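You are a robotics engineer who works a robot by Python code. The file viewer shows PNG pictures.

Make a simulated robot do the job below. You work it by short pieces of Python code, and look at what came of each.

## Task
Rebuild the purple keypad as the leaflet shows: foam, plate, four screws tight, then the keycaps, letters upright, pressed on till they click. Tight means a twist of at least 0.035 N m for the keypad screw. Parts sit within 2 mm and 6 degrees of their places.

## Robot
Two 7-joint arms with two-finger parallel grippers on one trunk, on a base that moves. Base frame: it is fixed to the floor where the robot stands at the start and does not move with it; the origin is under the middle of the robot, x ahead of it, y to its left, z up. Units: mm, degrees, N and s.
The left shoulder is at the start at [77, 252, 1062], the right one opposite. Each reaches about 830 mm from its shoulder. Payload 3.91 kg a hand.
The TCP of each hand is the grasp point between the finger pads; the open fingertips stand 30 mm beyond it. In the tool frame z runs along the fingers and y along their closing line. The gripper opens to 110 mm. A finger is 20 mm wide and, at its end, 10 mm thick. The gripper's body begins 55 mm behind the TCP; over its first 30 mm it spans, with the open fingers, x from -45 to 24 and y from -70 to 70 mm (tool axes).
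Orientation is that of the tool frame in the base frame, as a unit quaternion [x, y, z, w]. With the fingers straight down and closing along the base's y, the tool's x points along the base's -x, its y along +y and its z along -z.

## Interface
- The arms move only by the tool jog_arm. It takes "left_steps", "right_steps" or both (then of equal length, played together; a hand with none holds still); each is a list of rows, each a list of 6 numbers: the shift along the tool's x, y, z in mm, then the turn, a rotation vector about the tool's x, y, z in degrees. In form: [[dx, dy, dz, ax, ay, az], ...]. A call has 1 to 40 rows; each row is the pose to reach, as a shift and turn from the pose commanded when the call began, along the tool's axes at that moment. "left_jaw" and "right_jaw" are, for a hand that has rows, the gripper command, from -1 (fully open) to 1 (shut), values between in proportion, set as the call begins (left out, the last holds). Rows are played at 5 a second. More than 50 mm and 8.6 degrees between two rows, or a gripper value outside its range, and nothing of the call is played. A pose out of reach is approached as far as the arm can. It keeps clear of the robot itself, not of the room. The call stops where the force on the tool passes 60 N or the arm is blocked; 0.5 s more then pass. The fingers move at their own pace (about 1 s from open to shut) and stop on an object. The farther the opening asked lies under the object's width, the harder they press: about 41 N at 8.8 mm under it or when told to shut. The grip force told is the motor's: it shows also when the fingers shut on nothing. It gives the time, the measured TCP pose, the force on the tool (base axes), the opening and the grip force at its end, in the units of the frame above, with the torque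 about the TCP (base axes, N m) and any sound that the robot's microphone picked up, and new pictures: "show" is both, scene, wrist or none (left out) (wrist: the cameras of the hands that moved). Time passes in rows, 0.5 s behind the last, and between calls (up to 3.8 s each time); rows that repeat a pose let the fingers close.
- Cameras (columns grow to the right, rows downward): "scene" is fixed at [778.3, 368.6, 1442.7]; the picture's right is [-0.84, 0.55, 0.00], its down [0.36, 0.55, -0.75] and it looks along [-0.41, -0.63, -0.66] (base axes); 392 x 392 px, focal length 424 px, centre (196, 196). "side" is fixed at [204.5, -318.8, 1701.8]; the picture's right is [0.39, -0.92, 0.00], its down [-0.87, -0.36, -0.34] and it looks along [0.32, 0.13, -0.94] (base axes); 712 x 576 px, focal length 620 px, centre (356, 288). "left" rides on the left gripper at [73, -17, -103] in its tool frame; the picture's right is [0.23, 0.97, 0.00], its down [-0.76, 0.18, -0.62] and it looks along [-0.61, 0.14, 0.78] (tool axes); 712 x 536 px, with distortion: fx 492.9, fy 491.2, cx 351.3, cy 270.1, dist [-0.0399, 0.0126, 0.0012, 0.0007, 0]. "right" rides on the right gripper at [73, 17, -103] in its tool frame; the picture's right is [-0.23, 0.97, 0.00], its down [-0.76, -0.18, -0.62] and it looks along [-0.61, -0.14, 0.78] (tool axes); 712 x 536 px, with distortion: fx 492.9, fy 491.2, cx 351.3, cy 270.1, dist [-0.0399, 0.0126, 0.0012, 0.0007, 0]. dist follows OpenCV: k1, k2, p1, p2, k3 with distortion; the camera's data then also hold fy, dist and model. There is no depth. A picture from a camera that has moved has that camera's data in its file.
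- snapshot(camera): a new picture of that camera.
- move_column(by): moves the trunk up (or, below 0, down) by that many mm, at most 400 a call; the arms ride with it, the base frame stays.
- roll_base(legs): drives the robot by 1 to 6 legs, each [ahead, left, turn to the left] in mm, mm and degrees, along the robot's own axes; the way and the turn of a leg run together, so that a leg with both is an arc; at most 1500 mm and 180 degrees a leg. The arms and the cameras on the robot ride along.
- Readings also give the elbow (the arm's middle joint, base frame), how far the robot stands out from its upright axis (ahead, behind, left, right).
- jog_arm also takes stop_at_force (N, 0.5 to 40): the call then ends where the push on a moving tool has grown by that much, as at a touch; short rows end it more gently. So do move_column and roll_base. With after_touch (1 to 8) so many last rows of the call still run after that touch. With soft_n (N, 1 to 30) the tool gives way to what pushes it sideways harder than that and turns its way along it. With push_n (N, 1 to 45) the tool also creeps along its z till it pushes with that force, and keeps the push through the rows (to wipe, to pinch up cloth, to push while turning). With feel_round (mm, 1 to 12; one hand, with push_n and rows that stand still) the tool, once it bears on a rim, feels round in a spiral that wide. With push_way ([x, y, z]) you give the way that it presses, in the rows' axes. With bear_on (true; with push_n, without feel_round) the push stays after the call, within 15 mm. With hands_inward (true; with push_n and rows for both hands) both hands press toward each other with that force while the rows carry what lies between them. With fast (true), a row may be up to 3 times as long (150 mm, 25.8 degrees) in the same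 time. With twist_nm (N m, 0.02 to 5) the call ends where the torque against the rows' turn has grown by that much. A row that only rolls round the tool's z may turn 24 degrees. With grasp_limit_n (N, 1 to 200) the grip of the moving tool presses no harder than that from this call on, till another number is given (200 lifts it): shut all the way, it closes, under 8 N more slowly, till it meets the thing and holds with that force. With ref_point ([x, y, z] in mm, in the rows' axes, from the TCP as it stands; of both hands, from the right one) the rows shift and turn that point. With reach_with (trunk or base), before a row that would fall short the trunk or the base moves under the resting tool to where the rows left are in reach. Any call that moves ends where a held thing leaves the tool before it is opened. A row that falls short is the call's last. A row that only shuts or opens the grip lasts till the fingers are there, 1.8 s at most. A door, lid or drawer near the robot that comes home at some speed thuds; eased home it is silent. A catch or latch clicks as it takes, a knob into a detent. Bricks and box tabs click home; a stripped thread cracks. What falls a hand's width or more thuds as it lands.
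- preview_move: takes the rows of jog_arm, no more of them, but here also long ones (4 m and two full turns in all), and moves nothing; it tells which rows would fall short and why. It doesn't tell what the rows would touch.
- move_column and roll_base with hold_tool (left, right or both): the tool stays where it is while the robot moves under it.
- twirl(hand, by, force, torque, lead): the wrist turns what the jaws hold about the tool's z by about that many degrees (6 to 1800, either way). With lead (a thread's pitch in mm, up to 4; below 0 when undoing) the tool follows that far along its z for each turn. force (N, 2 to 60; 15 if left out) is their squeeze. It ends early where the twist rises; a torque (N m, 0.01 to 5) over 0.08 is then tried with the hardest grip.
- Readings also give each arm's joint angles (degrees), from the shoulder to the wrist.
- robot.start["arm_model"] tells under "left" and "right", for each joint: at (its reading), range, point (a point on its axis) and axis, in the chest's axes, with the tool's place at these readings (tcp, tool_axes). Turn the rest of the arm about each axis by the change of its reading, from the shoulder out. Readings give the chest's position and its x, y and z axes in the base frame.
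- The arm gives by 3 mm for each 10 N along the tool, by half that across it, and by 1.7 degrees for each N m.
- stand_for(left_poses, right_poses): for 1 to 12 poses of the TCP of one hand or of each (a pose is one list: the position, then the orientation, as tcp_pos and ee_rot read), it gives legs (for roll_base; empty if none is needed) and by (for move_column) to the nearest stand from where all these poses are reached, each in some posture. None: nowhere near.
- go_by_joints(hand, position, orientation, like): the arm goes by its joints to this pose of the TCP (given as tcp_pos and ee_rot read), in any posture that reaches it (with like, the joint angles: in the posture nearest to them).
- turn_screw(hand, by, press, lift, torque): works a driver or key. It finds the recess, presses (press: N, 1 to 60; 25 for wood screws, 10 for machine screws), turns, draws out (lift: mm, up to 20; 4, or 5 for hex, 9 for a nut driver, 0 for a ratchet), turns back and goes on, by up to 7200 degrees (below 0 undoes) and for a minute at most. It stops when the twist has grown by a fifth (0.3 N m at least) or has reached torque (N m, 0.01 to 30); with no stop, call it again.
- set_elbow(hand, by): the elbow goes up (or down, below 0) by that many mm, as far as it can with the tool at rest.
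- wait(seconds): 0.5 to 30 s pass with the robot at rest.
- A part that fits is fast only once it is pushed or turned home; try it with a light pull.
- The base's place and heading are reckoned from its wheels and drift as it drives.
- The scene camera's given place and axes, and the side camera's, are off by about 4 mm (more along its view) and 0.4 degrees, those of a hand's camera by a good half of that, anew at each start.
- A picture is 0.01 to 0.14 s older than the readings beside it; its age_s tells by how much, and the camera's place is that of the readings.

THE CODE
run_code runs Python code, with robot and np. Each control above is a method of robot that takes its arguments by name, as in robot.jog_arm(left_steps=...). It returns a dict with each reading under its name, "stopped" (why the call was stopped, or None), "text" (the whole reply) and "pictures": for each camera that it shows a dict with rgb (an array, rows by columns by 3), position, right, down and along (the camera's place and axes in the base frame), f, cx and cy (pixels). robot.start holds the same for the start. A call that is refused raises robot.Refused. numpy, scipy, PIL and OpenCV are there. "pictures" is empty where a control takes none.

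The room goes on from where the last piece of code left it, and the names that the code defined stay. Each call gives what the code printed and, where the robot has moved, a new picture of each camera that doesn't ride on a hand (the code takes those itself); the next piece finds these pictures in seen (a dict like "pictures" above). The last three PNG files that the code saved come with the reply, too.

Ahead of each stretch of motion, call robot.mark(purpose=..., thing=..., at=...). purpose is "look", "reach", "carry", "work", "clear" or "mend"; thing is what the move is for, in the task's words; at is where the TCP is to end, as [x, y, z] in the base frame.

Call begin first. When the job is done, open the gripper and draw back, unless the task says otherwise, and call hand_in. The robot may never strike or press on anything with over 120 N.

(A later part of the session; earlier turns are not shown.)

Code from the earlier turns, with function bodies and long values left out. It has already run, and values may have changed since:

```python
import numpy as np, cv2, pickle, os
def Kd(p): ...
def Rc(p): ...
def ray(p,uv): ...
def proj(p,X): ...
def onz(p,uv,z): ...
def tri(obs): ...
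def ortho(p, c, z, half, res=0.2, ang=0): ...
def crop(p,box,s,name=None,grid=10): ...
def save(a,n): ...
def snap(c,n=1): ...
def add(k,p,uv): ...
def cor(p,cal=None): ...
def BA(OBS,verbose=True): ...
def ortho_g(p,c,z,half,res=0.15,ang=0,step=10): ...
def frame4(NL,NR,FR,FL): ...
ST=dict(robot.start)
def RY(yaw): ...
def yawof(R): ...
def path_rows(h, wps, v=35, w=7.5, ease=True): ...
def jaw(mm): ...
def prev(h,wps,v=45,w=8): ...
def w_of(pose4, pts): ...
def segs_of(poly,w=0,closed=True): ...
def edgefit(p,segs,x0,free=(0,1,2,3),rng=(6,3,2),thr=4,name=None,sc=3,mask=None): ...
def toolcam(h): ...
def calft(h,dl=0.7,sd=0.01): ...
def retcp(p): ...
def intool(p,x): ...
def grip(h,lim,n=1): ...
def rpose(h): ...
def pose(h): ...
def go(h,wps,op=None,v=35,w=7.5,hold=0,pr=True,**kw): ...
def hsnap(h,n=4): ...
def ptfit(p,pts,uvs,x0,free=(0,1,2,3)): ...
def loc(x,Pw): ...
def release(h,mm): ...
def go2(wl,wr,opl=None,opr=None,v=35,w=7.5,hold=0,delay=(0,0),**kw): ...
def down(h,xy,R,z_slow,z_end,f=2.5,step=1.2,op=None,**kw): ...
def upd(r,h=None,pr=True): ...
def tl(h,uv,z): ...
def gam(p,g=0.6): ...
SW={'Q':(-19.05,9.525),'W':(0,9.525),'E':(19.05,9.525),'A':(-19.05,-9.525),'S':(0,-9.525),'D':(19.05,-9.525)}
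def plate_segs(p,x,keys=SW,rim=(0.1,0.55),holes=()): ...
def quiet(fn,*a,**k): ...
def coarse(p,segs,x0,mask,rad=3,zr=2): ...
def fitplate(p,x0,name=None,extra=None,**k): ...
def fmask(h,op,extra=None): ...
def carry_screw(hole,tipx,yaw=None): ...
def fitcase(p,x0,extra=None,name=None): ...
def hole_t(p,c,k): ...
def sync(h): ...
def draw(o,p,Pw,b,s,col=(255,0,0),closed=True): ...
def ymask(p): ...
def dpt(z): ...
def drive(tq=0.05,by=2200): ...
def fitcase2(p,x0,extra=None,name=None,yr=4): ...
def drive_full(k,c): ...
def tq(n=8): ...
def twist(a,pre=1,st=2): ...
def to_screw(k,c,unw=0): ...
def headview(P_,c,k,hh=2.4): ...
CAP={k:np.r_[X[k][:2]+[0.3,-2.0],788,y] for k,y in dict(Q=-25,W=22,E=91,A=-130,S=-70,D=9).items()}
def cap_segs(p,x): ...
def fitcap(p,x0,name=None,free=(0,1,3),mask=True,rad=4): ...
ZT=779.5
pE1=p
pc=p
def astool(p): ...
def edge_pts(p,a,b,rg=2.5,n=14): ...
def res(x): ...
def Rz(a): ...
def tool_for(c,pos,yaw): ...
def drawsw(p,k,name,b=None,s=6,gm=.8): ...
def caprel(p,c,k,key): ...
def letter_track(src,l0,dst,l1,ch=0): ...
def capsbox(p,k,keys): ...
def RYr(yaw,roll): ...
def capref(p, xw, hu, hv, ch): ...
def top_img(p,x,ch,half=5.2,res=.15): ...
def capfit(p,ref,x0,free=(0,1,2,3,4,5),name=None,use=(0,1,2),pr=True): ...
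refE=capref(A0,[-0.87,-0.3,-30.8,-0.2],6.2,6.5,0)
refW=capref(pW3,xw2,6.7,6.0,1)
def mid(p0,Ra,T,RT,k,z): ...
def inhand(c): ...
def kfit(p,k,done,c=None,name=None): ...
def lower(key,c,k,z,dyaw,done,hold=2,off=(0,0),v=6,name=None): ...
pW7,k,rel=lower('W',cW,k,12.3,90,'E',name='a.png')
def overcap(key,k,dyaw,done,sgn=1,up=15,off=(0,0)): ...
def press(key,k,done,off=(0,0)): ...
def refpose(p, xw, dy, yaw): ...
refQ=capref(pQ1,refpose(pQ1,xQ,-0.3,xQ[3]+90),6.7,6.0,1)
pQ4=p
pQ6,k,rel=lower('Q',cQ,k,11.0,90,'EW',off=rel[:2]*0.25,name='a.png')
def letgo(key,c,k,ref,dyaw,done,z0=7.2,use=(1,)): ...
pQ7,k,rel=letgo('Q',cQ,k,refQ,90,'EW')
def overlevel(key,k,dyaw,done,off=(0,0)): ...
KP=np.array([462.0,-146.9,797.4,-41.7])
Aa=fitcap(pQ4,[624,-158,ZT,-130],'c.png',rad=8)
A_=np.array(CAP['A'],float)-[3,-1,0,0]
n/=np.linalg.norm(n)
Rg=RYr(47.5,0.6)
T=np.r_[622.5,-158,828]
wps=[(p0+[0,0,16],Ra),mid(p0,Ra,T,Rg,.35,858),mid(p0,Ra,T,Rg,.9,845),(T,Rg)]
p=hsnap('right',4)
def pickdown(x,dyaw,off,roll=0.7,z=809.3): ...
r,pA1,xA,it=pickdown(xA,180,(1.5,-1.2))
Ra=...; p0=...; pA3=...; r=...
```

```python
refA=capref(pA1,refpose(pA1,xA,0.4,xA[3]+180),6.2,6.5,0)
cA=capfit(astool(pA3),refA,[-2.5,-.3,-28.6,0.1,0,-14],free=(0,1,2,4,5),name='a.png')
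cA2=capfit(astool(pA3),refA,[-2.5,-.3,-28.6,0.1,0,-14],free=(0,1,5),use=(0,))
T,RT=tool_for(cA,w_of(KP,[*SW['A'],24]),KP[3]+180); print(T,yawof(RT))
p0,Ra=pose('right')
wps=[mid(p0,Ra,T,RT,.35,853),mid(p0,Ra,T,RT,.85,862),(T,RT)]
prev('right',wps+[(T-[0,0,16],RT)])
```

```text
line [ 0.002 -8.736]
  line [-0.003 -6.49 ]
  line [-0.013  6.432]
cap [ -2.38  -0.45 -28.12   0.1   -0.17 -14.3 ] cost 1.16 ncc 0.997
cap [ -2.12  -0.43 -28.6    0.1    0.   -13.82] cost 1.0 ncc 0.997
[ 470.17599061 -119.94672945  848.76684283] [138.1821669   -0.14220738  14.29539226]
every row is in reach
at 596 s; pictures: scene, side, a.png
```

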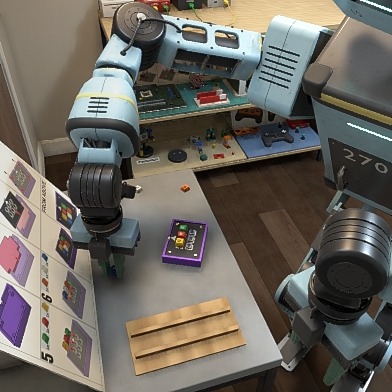

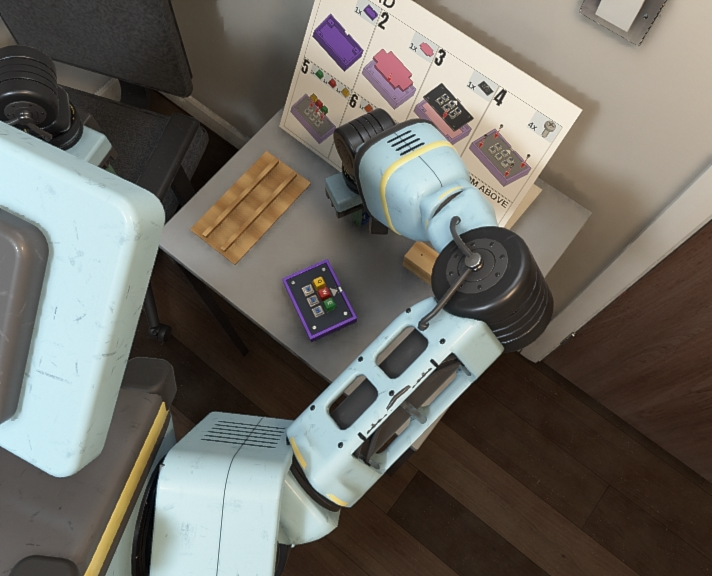

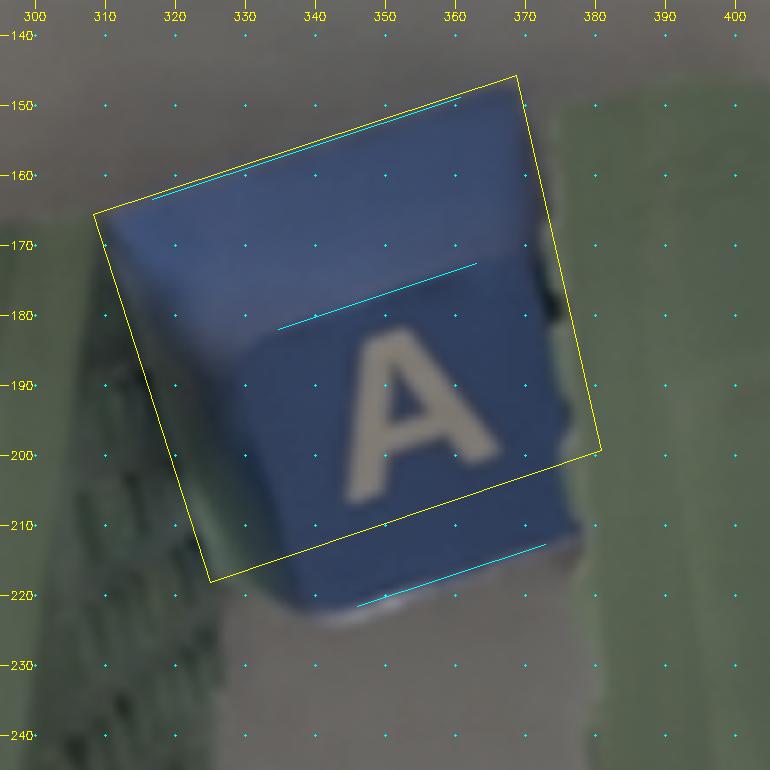

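```python
cA=(cA+cA2)/2
T,RT=tool_for(cA,w_of(KP,[*SW['A'],22]),KP[3]+180)
wps=[mid(p0,Ra,T,RT,.35,853),mid(p0,Ra,T,RT,.85,860),(T,RT)]
r=go('right',wps,hold=2)
p=hsnap('right',6); pA4=p; save(p['rgb'],'b.png')
c2=capfit(astool(p),refA,cA,free=(0,1,5),use=(0,))
k=kfit(p,KP,'EWQ',cA,'a.png'); drawsw(p,k,'c.png'); print(caprel(p,cA,k,'A'))
```

```text
right t 598.8 pos [ 473.4 -118.5  847.1] ypr [137.65   0.26  13.69] F [0.0, -0.1, -0.4] T [-0.02, 0.01, 0.04] open 17.0 gf 4.8 J [-32 137  52 117 107 -77 -59] stopped: None
  extra {'left_mean force': [0.1, 0.35, 0.34], 'right_mean force': [0.14, 0.1, 0.13], "right joints allow a turn about the tool's z of": [230.0, -110.0]}
  read-cmd [3.2 1.5 0.1] cam-cmd [ 3.2  0.6 -0.9] rot [-0.11 -0.45 -0.65]
cap [ -2.29  -0.43 -28.36   0.1   -0.08 -14.02] cost 2.19 ncc 0.991
fit [ 461.36 -146.51  798.07  -41.46] n 330 mad 0.25 
[ -0.17   0.81  21.33 179.76   0.     0.  ]
at 599 s; pictures: scene, side, b.png, a.png, c.png
```

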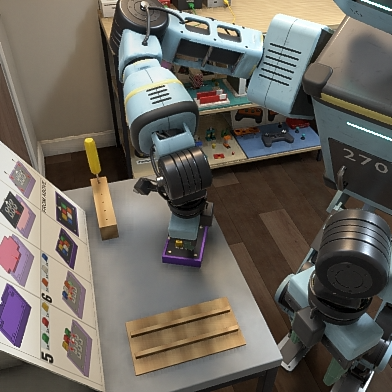

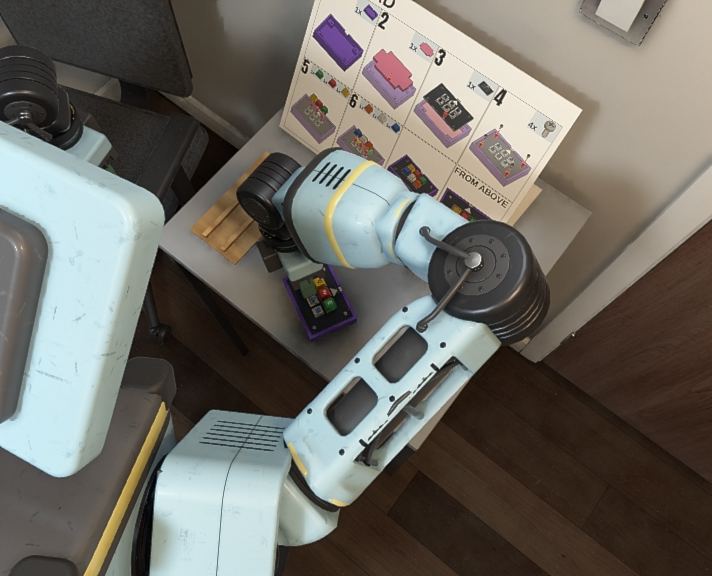

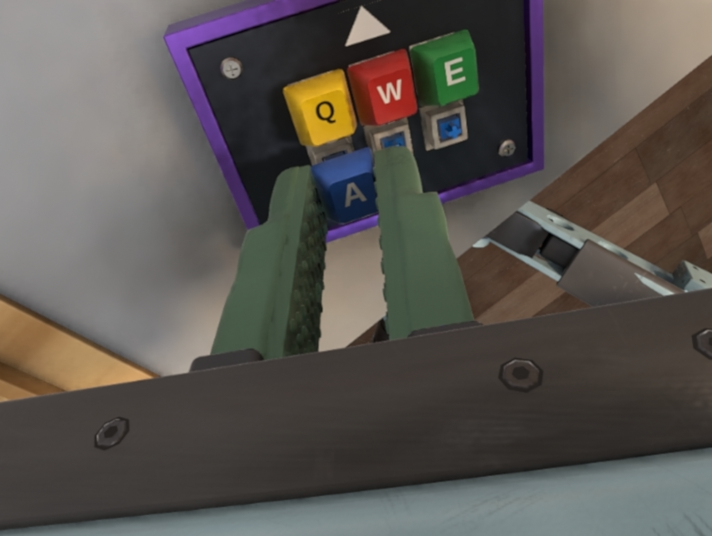

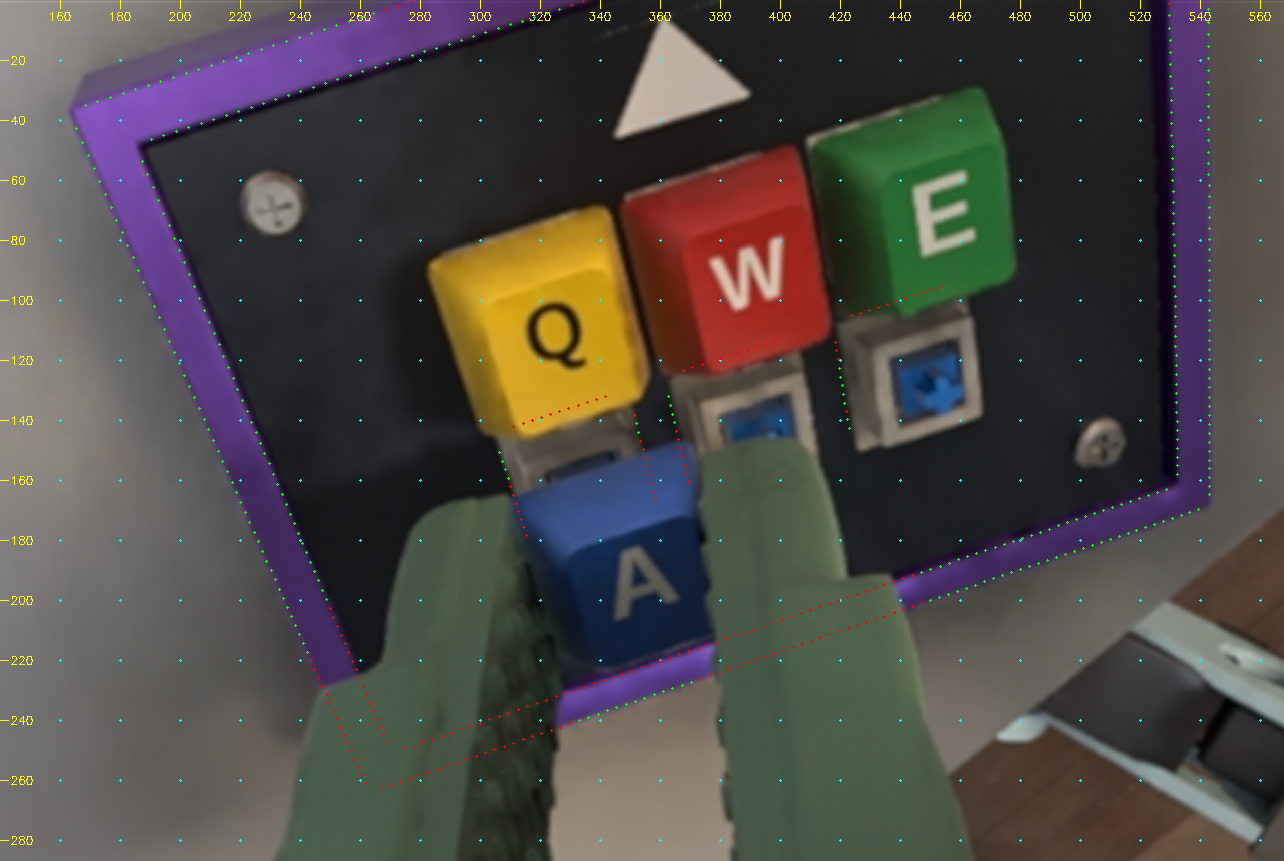

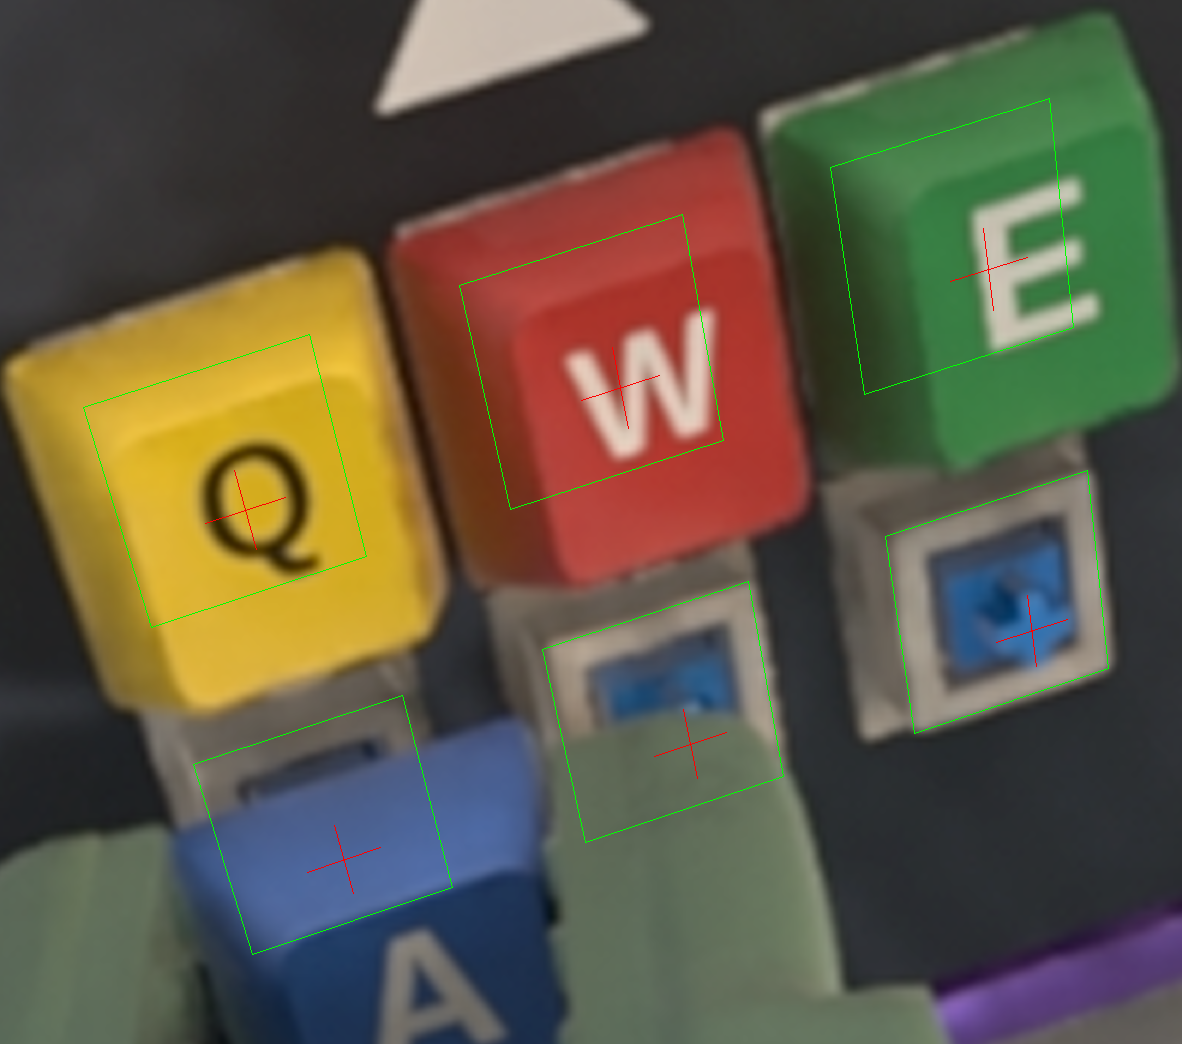

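```python
pA5,k,rel=lower('A',cA,k,12.3,180,'EWQ',v=5)
pA6,k,rel=lower('A',cA,k,10.2,180,'EWQ',off=rel[:2]*0.2,name='b.png')
if np.hypot(*rel[:2])<0.65:
    pA7,k,rel=letgo('A',cA,k,refA,180,'EWQ')
```

```text
right t 599.9 pos [ 473.1 -118.9  837. ] ypr [138.11   0.18  13.95] F [-0.4, 0.4, 0.4] T [0.0, 0.03, -0.03] open 17.0 gf 4.8 J [-34 137  53 117 105 -76 -58] stopped: None
  extra {'left_mean force': [0.14, 0.19, -0.05], 'right_mean force': [-0.28, 0.31, -0.34], "right joints allow a turn about the tool's z of": [230.0, -110.0]}
  read-cmd [ 3.6  0.7 -1. ] cam-cmd [ 1.8  0.7 -0.6] rot [-0.03 -0.26 -0.53]
fit [ 461.6  -146.6   797.73  -41.73] n 332 mad 0.25 
[   0.14   -0.33   12.64 -179.73    0.      0.  ]
right t 600.6 pos [ 472.9 -118.9  835.6] ypr [137.49   0.14  14.  ] F [0.0, -0.2, 0.4] T [-0.02, 0.03, 0.0] open 17.0 gf 4.5 J [-34 137  53 117 105 -76 -58] stopped: None
  extra {'left_mean force': [-0.1, -0.16, -0.35], 'right_mean force': [0.14, 0.07, 0.08], "right joints allow a turn about the tool's z of": [230.0, -110.0]}
  read-cmd [3.1 0.8 0. ] cam-cmd [ 2.3  1.  -0.7] rot [-0.06 -0.32 -0.67]
fit [ 461.85 -146.71  797.34  -41.49] n 333 mad 0.25 
[  0.07  -0.24  10.59 179.76   0.     0.  ]
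right t 601.2 pos [ 472.8 -118.8  835.6] ypr [137.49   0.14  14.  ] F [-0.6, -0.8, -0.1] T [-0.01, 0.02, 0.0] open 21.3 gf 0.1 J [-34 137  53 117 105 -76 -58] stopped: None
  extra {'left_mean force': [-0.1, 0.17, 0.05], 'right_mean force': [-0.19, -0.12, -0.1], "right joints allow a turn about the tool's z of": [230.0, -110.0]}
  read-cmd [3.  0.9 0. ] cam-cmd [ 2.2  1.  -0.7] rot [-0.05 -0.32 -0.66]
fit [ 461.92 -146.8   797.3   -41.48] n 332 mad 0.25 
cap [ 467.12 -126.18  804.5   135.36    0.      1.37] cost 2.46 ncc 0.988
rest [ 0.16 -0.23 -3.16  0.    1.37]
at 601 s; pictures: scene, side, b.png, a.png
```

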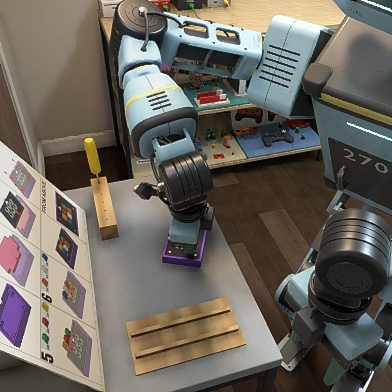

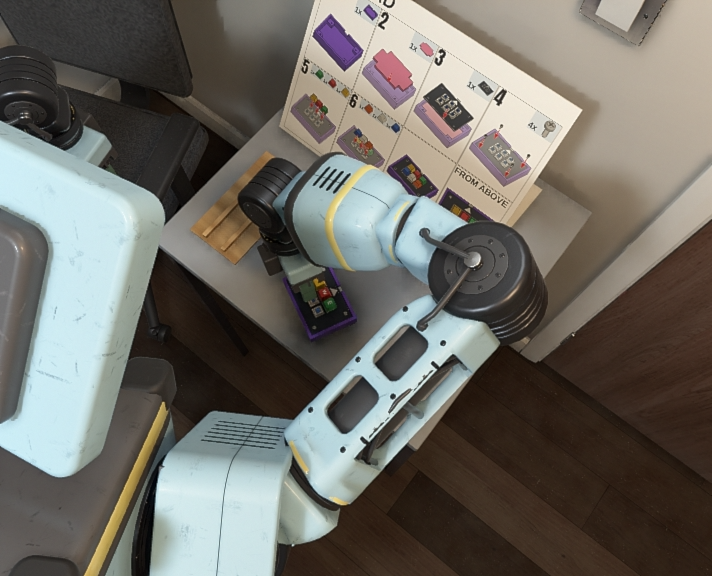

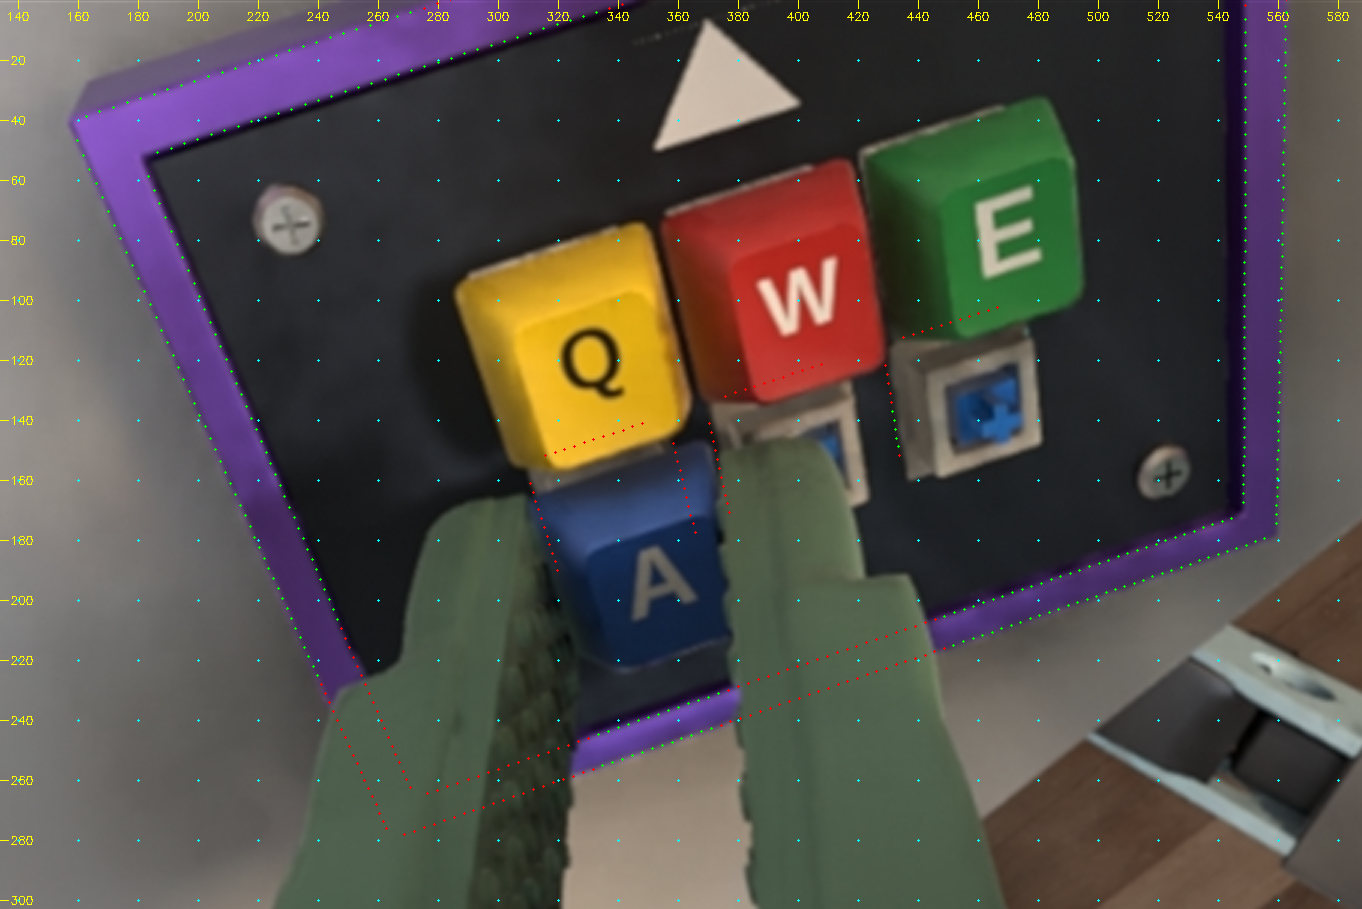

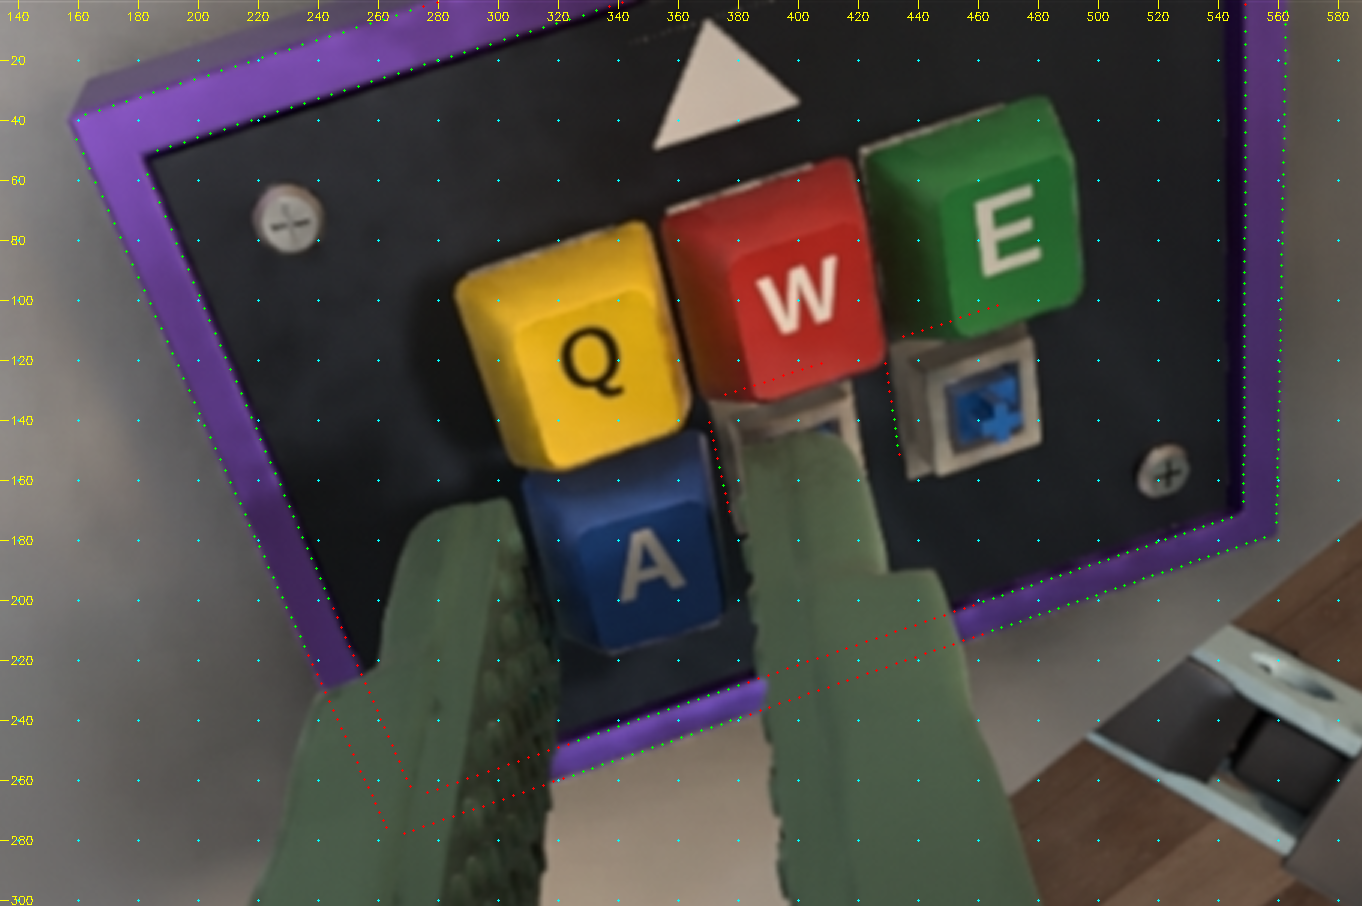

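```python
pA7=hsnap('right',10)
for key,ref,dy,z in (('Q',refQ,90,3.7),('W',refW,90,3.7),('E',refE,0,3.7),('A',refA,180,7.2)):
    x=capfit(pA7,ref,np.r_[w_of(k,[*SW[key],z]),k[3]+dy],free=(0,1,3),use=(),pr=False); print(key,(loc(k,x[:3])[:2]-SW[key]).round(2),round(x[3]-k[3]-dy,2))
save(ortho_g(gam(pA7,.7) if isinstance(gam(pA7,.7),dict) else dict(pA7,rgb=gam(pA7,.7)),k,k[2]+13.3,32,0.06,k[3],5),'a.png')
```

```text
read-cmd [3.  0.9 0. ] cam-cmd [ 2.2  1.  -0.7] rot [-0.05 -0.32 -0.66]
Q [ 0.39 -0.82] -0.4
W [ 0.84 -0.91] 0.48
E [ 1.64 -1.01] 0.83
A [-0.07 -0.2 ] -3.45
at 601 s; pictures: a.png
```

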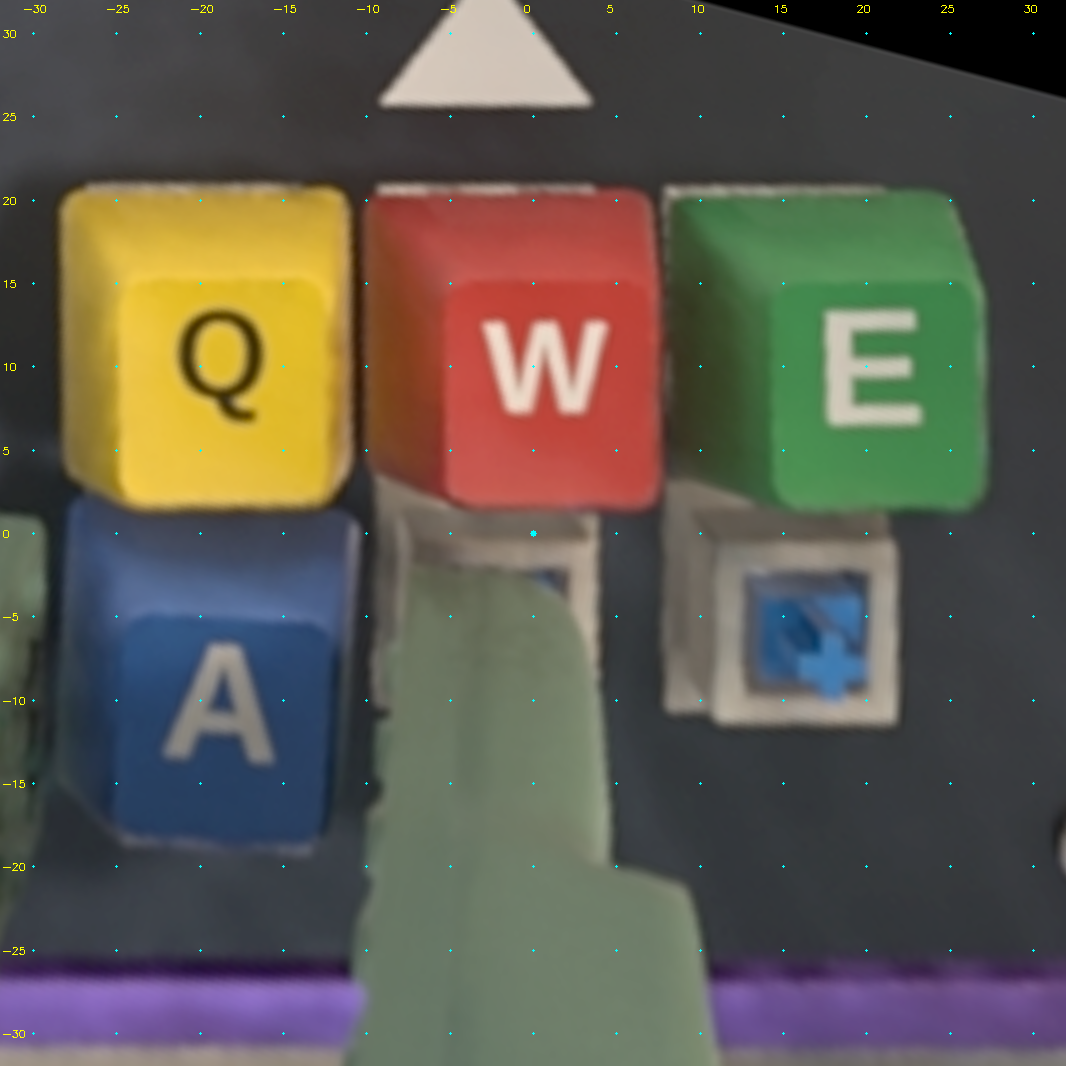

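```python
def tri(key,ref,dy,pics):
    rows=[];rhs=[]
    for p,kk in pics:
        x=capfit(p,ref,np.r_[w_of(kk,[*SW[key],6]),kk[3]+dy],free=(0,1,3),use=(),pr=False)
        a=loc(kk,w_of(x,[0,0,9.4])); c=loc(kk,cor(p)['position']); d=(c-a)/(c-a)[2]
        for i in (0,1): rows.append([i==0,i==1,-d[i]]); rhs.append(a[i]-SW[key][i])
    s,*_=np.linalg.lstsq(np.array(rows,float),np.array(rhs),rcond=None); print(key,(s+[0,0,6]).round(2),(np.array(rows,float)@s-rhs).round(2))
PK=[(q,kfit(q,KP,d)) for q,d in ((pQ6,'EWQ'),(pA7,'EWQA'),(pA4,'EWQA'),(pW7,'EW'))]
tri('W',refW,90,PK[:3]); tri('E',refE,0,PK)
kk=kfit(pQ7,KP,'EWQ'); tri('Q',refQ,90,[(pQ7,kk)]+PK[1:3])
```

```text
fit [ 462.19 -147.05  797.54  -41.65] n 313 mad 0.37 
fit [ 461.92 -146.8   797.3   -41.48] n 331 mad 0.25 
fit [ 461.36 -146.51  798.06  -41.46] n 338 mad 0.25 
fit [ 462.1  -145.9   797.45  -41.63] n 337 mad 0.25 
W [0.18 0.14 6.24] [-0.05 -0.07  0.03  0.07  0.02  0.  ]
E [0.58 0.07 6.33] [-0.1  -0.09  0.04  0.08  0.03 -0.01  0.03  0.02]
fit [ 462.16 -147.07  797.64  -41.73] n 314 mad 0.38 
Q [0.02 0.29 6.74] [ 0.1   0.13 -0.04 -0.05 -0.06 -0.09]
at 601 s; pictures: none, as the robot has not moved
```

```python
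robot.mark(purpose='work',thing='blue keycap',at=[float(v) for v in w_of(k,[*SW['A'],43.6])])
pA8,k=overcap('A',k,180,'EWQ',up=16,off=(0,-1.2))
d=loc(k,pA8['tcp'])-[*SW['A'],30.7]
crop(gam(pA8,.6),(280,80,420,220),6,'a.png')
```

```text
right t 602.5 pos [ 476.1 -115.7  850.9] ypr [137.48   0.1   13.89] F [0.0, -0.2, -0.3] T [-0.02, 0.01, 0.01] open 21.3 gf 0.1 J [-32 137  54 116 107 -78 -59] stopped: None
  extra {"right joints allow a turn about the tool's z of": [230.0, -110.0]}
right t 603.5 pos [ 470.1 -124.7  847.5] ypr [138.06   0.21  -0.08] F [-0.6, 0.3, -0.8] T [0.0, -0.02, 0.01] open 0.0 gf 31.0 J [-29 128  52 127  95 -68 -54] stopped: None
  extra {'left_mean force': [-0.2, -0.29, -0.5], 'right_mean force': [0.43, 0.46, -0.1], "right joints allow a turn about the tool's z of": [230.0, -110.0]}
  read-cmd [ 3.6  0.7 -0.6] cam-cmd [ 3.1  0.9 -0.2] rot [-0.15 -0.21 -0.57]
fit [ 461.81 -146.37  797.44  -41.64] n 393 mad 0.25 
[ 0.27 -0.89 19.96]
at 604 s; pictures: scene, side, b.png, a.png
```

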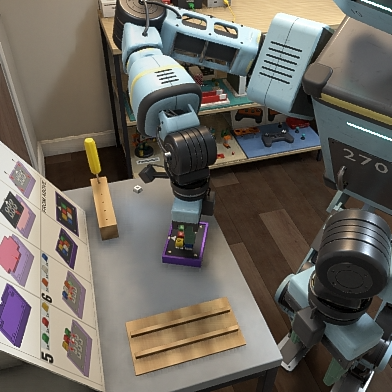

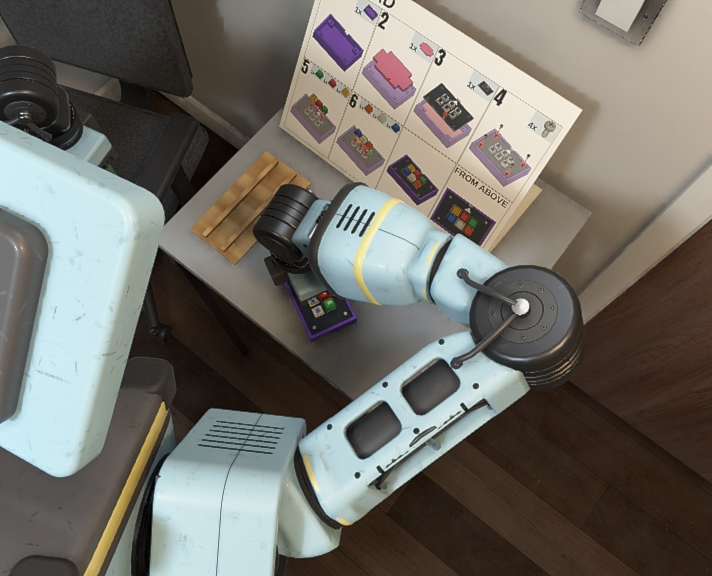

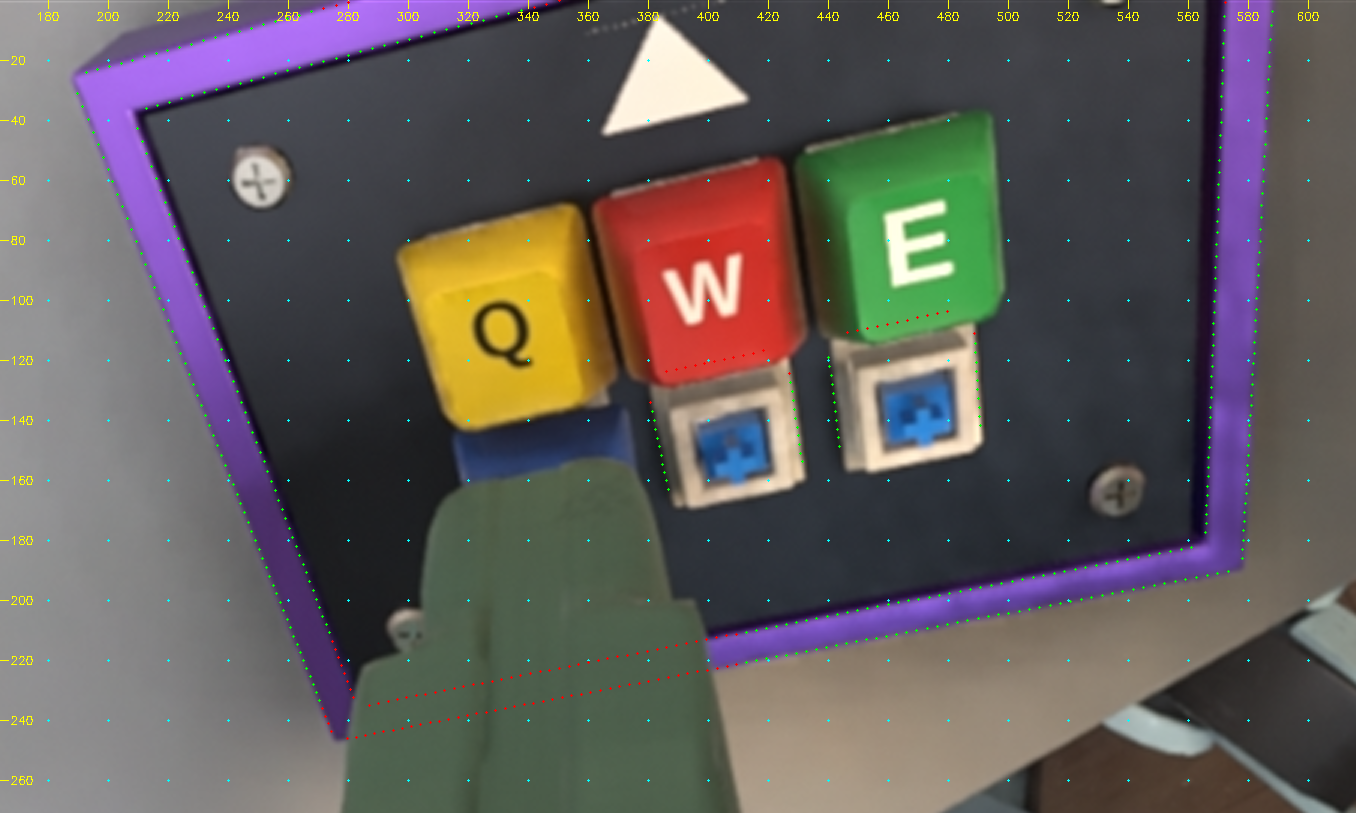

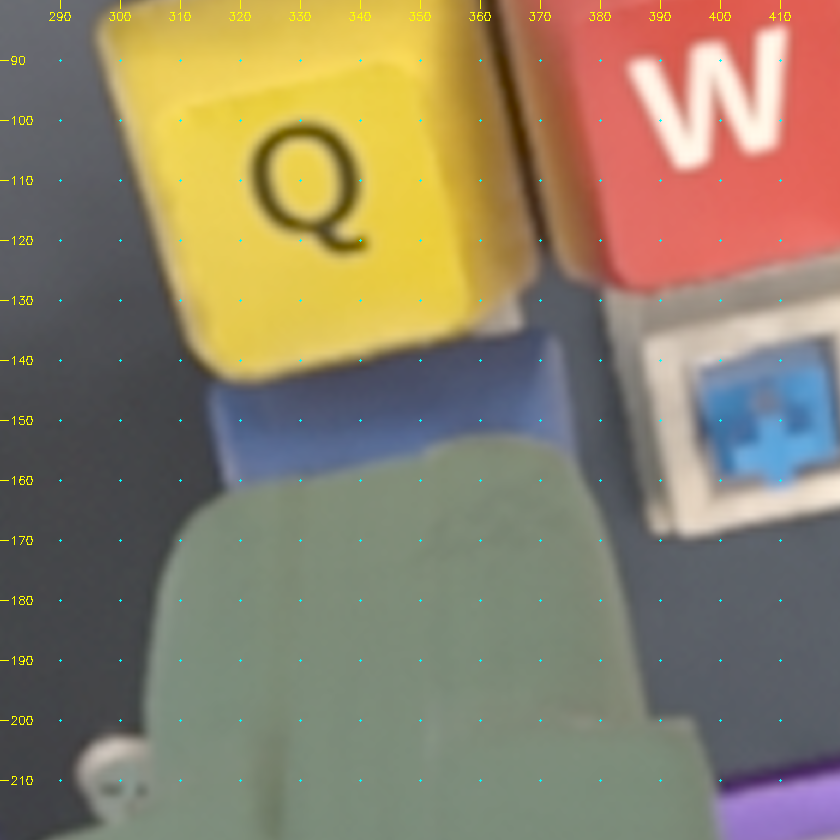

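```python
r=press('A',k,'EWQ',off=(0,-1.2))
if 'snap' in str(r.get('heard')):
    D_=np.array(CAP['D'],float); print(D_, fitcap(pE1,[*D_[:2],ZT,9],None,rad=6) if False else '')
    robot.mark(purpose='reach',thing='orange keycap',at=[float(D_[0]),float(D_[1]),810.])
    p0,Ra=pose('right'); r=go('right',[(p0+[0,0,17],Ra)],v=9)
    pA9=hsnap('right',5); crop(gam(pA9,.6),(280,80,420,220),6,'a.png')
```

```text
right t 605.5 pos [ 471.1 -124.5  840.8] ypr [137.91   0.68  -0.14] F [0.6, -4.2, 11.9] T [-0.12, -0.02, -0.03] open 0.0 gf 30.5 J [-30 128  51 126  94 -68 -54] stopped: None
  extra {"right joints allow a turn about the tool's z of": [230.0, -110.0], 'heard': 'snap, click'}
  rows z [846.2 844.9 843.6 842.3 841.  839.7 838.4 837.1 835.8]
  read-cmd [4.7 0.5 5. ] cam-cmd [4.5 0.6 4.8] rot [-0.24 -0.56 -0.68]
fit [ 460.59 -146.1   792.57  -41.64] n 400 mad 0.25 
[-0.61 -0.11 12.57]
[ 370.70979822 -302.9141211   788.            9.        ] 
right t 606.5 pos [ 470.4 -123.2  852.3] ypr [138.06   0.36  -0.02] F [0.0, 0.1, -0.3] T [0.0, 0.03, 0.03] open 0.0 gf 30.5 J [-29 128  52 127  96 -69 -54] stopped: None
  extra {"right joints allow a turn about the tool's z of": [230.0, -110.0]}
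  read-cmd [ 4.   1.8 -0.5] cam-cmd [ 1.5  0.9 -1. ] rot [-0.25 -0.21 -0.59]
at 607 s; pictures: scene, side, c.png, a.png
```

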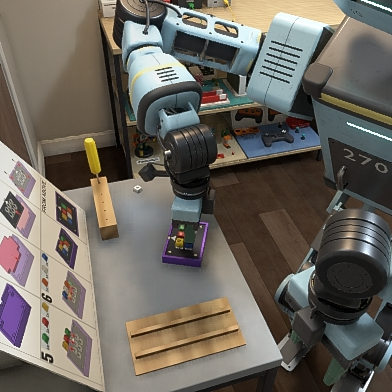

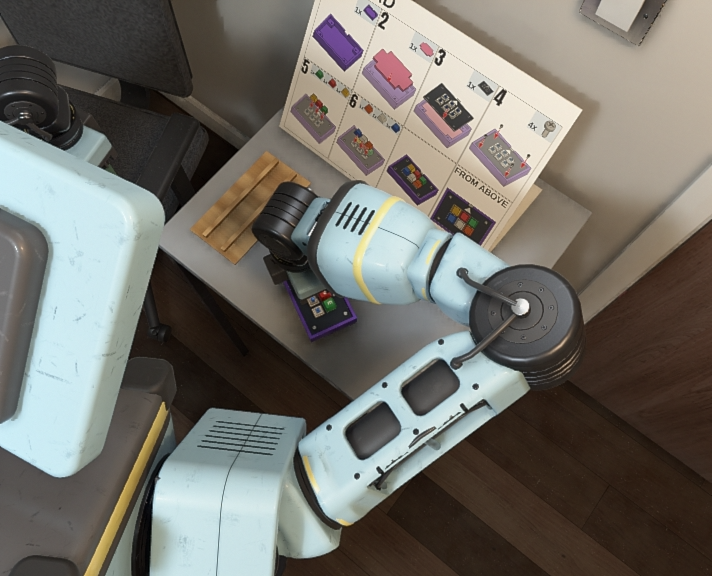

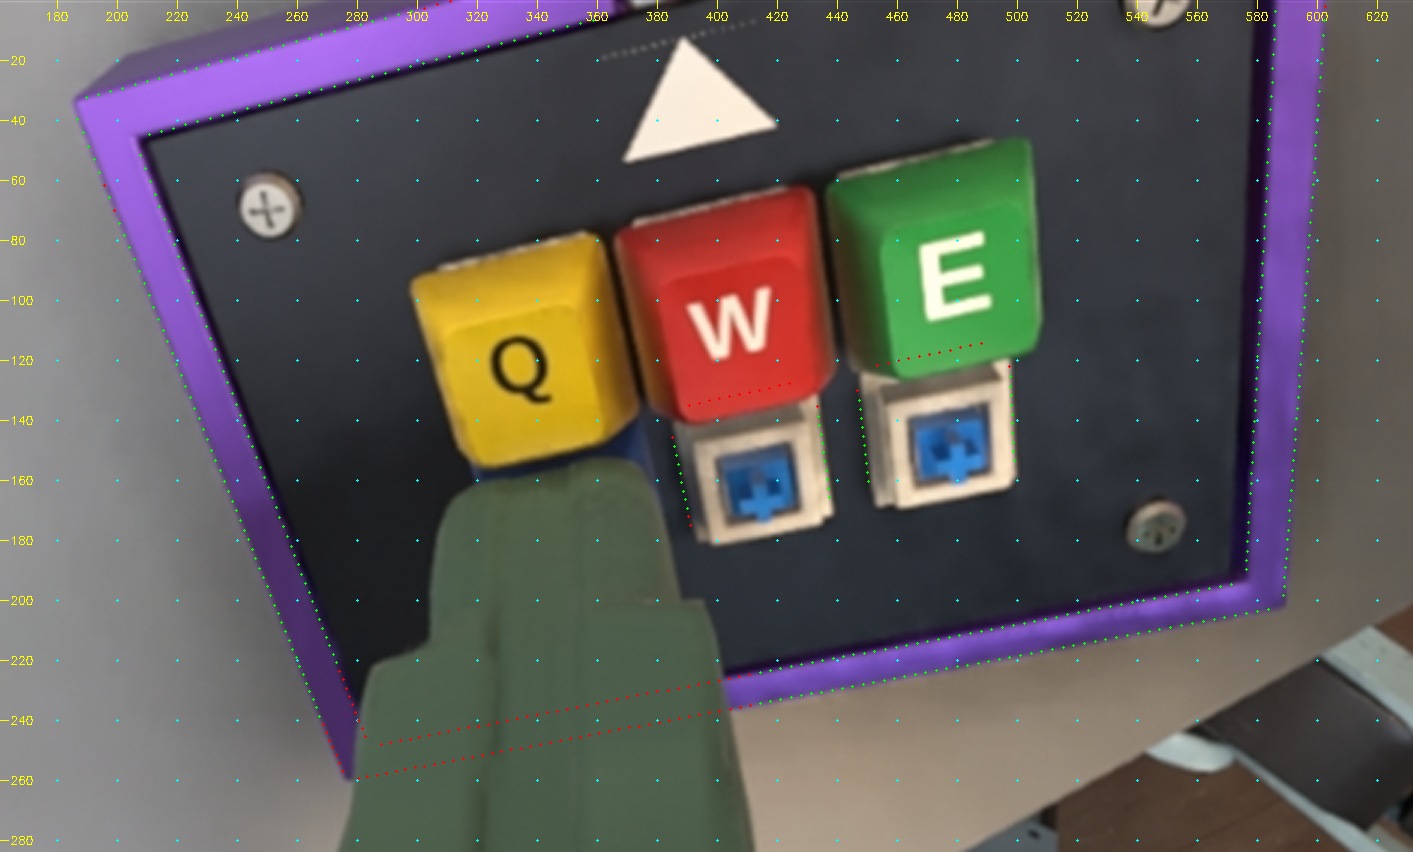

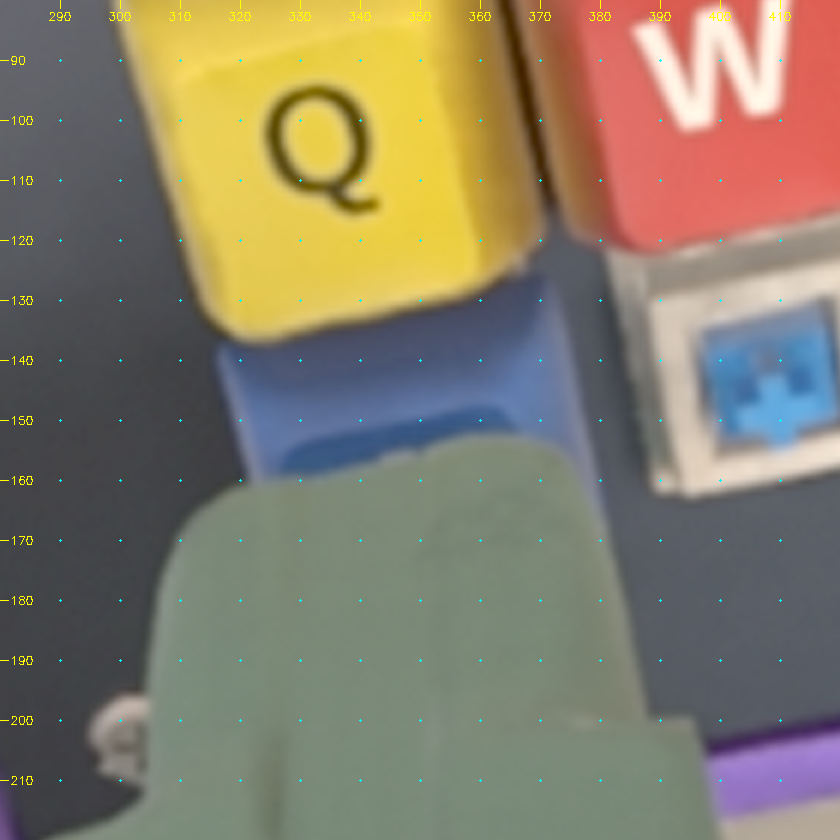

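```python
KP=np.array([461.7,-146.6,797.5,-41.6])
xD=fitcap(pc,[*D_[:2],ZT-2.2,9],None,rad=6,mask=False); print(xD)
p0,Ra=pose('right'); Rg=RYr(9,0.6); T=np.r_[369.5,-303,828]
wps=[mid(p0,Ra,T,Rg,.3,862),mid(p0,Ra,T,Rg,.88,848),(T,Rg)]
prev('right',wps+[(T-[0,0,19],Rg)])
r=go('right',wps,op=27,hold=2)
p=hsnap('right',4); pD0=p; save(p['rgb'],'b.png')
xD=fitcap(p,[*T[:2],ZT,9],'a.png',rad=6); print(intool(p,xD))
```

```text
fit [ 368.59 -302.46  777.3    10.11] n 123 mad 0.16 seg [0.0, 0.0, 0.0, -0.2, -0.2, -0.2, None, -0.3, -0.0, -0.0, -0.0, 0.3]
[ 368.58748598 -302.45868579  777.3          10.11280005]
right hand would fall short: row 14, 15, 16, 17, 18 (row 14: joint 4 at its end (1 is at the shoulder); short by 7.0 mm and 4.0 degrees; the last pose is in reach with the trunk moved by 50.0 mm; with reach_with the robot looks for a place from which the rows are in reach)
right t 610.0 pos [ 395.6 -262.   849.7] ypr [37.09 -0.18  0.54] F [0.0, -0.3, 0.8] T [-0.01, -0.05, 0.01] open 27.3 gf 0.0 J [-16  87  44 144  86 -88  31] stopped: None
  extra {'right hand out of reach, approached as far as the arm can': 'row 15 (row 15: joint 4 at its end (1 is at the shoulder); short by 6.0 mm and 4.0 degrees)', "right joints allow a turn about the tool's z of": [140.0, -200.0]}
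  read-cmd [26.1 41.  21.7] cam-cmd [24.7 41.  21.2] rot [-0.09 -0.38 28.01]
fit [ 375.1 -297.   779.5    4. ] n 0 mad nan seg [None, None, None, None, None, None, None, None, None, None, None, None]
[-6.47  4.54 48.55 -5.  ]
at 610 s; pictures: scene, side, b.png, a.png
```

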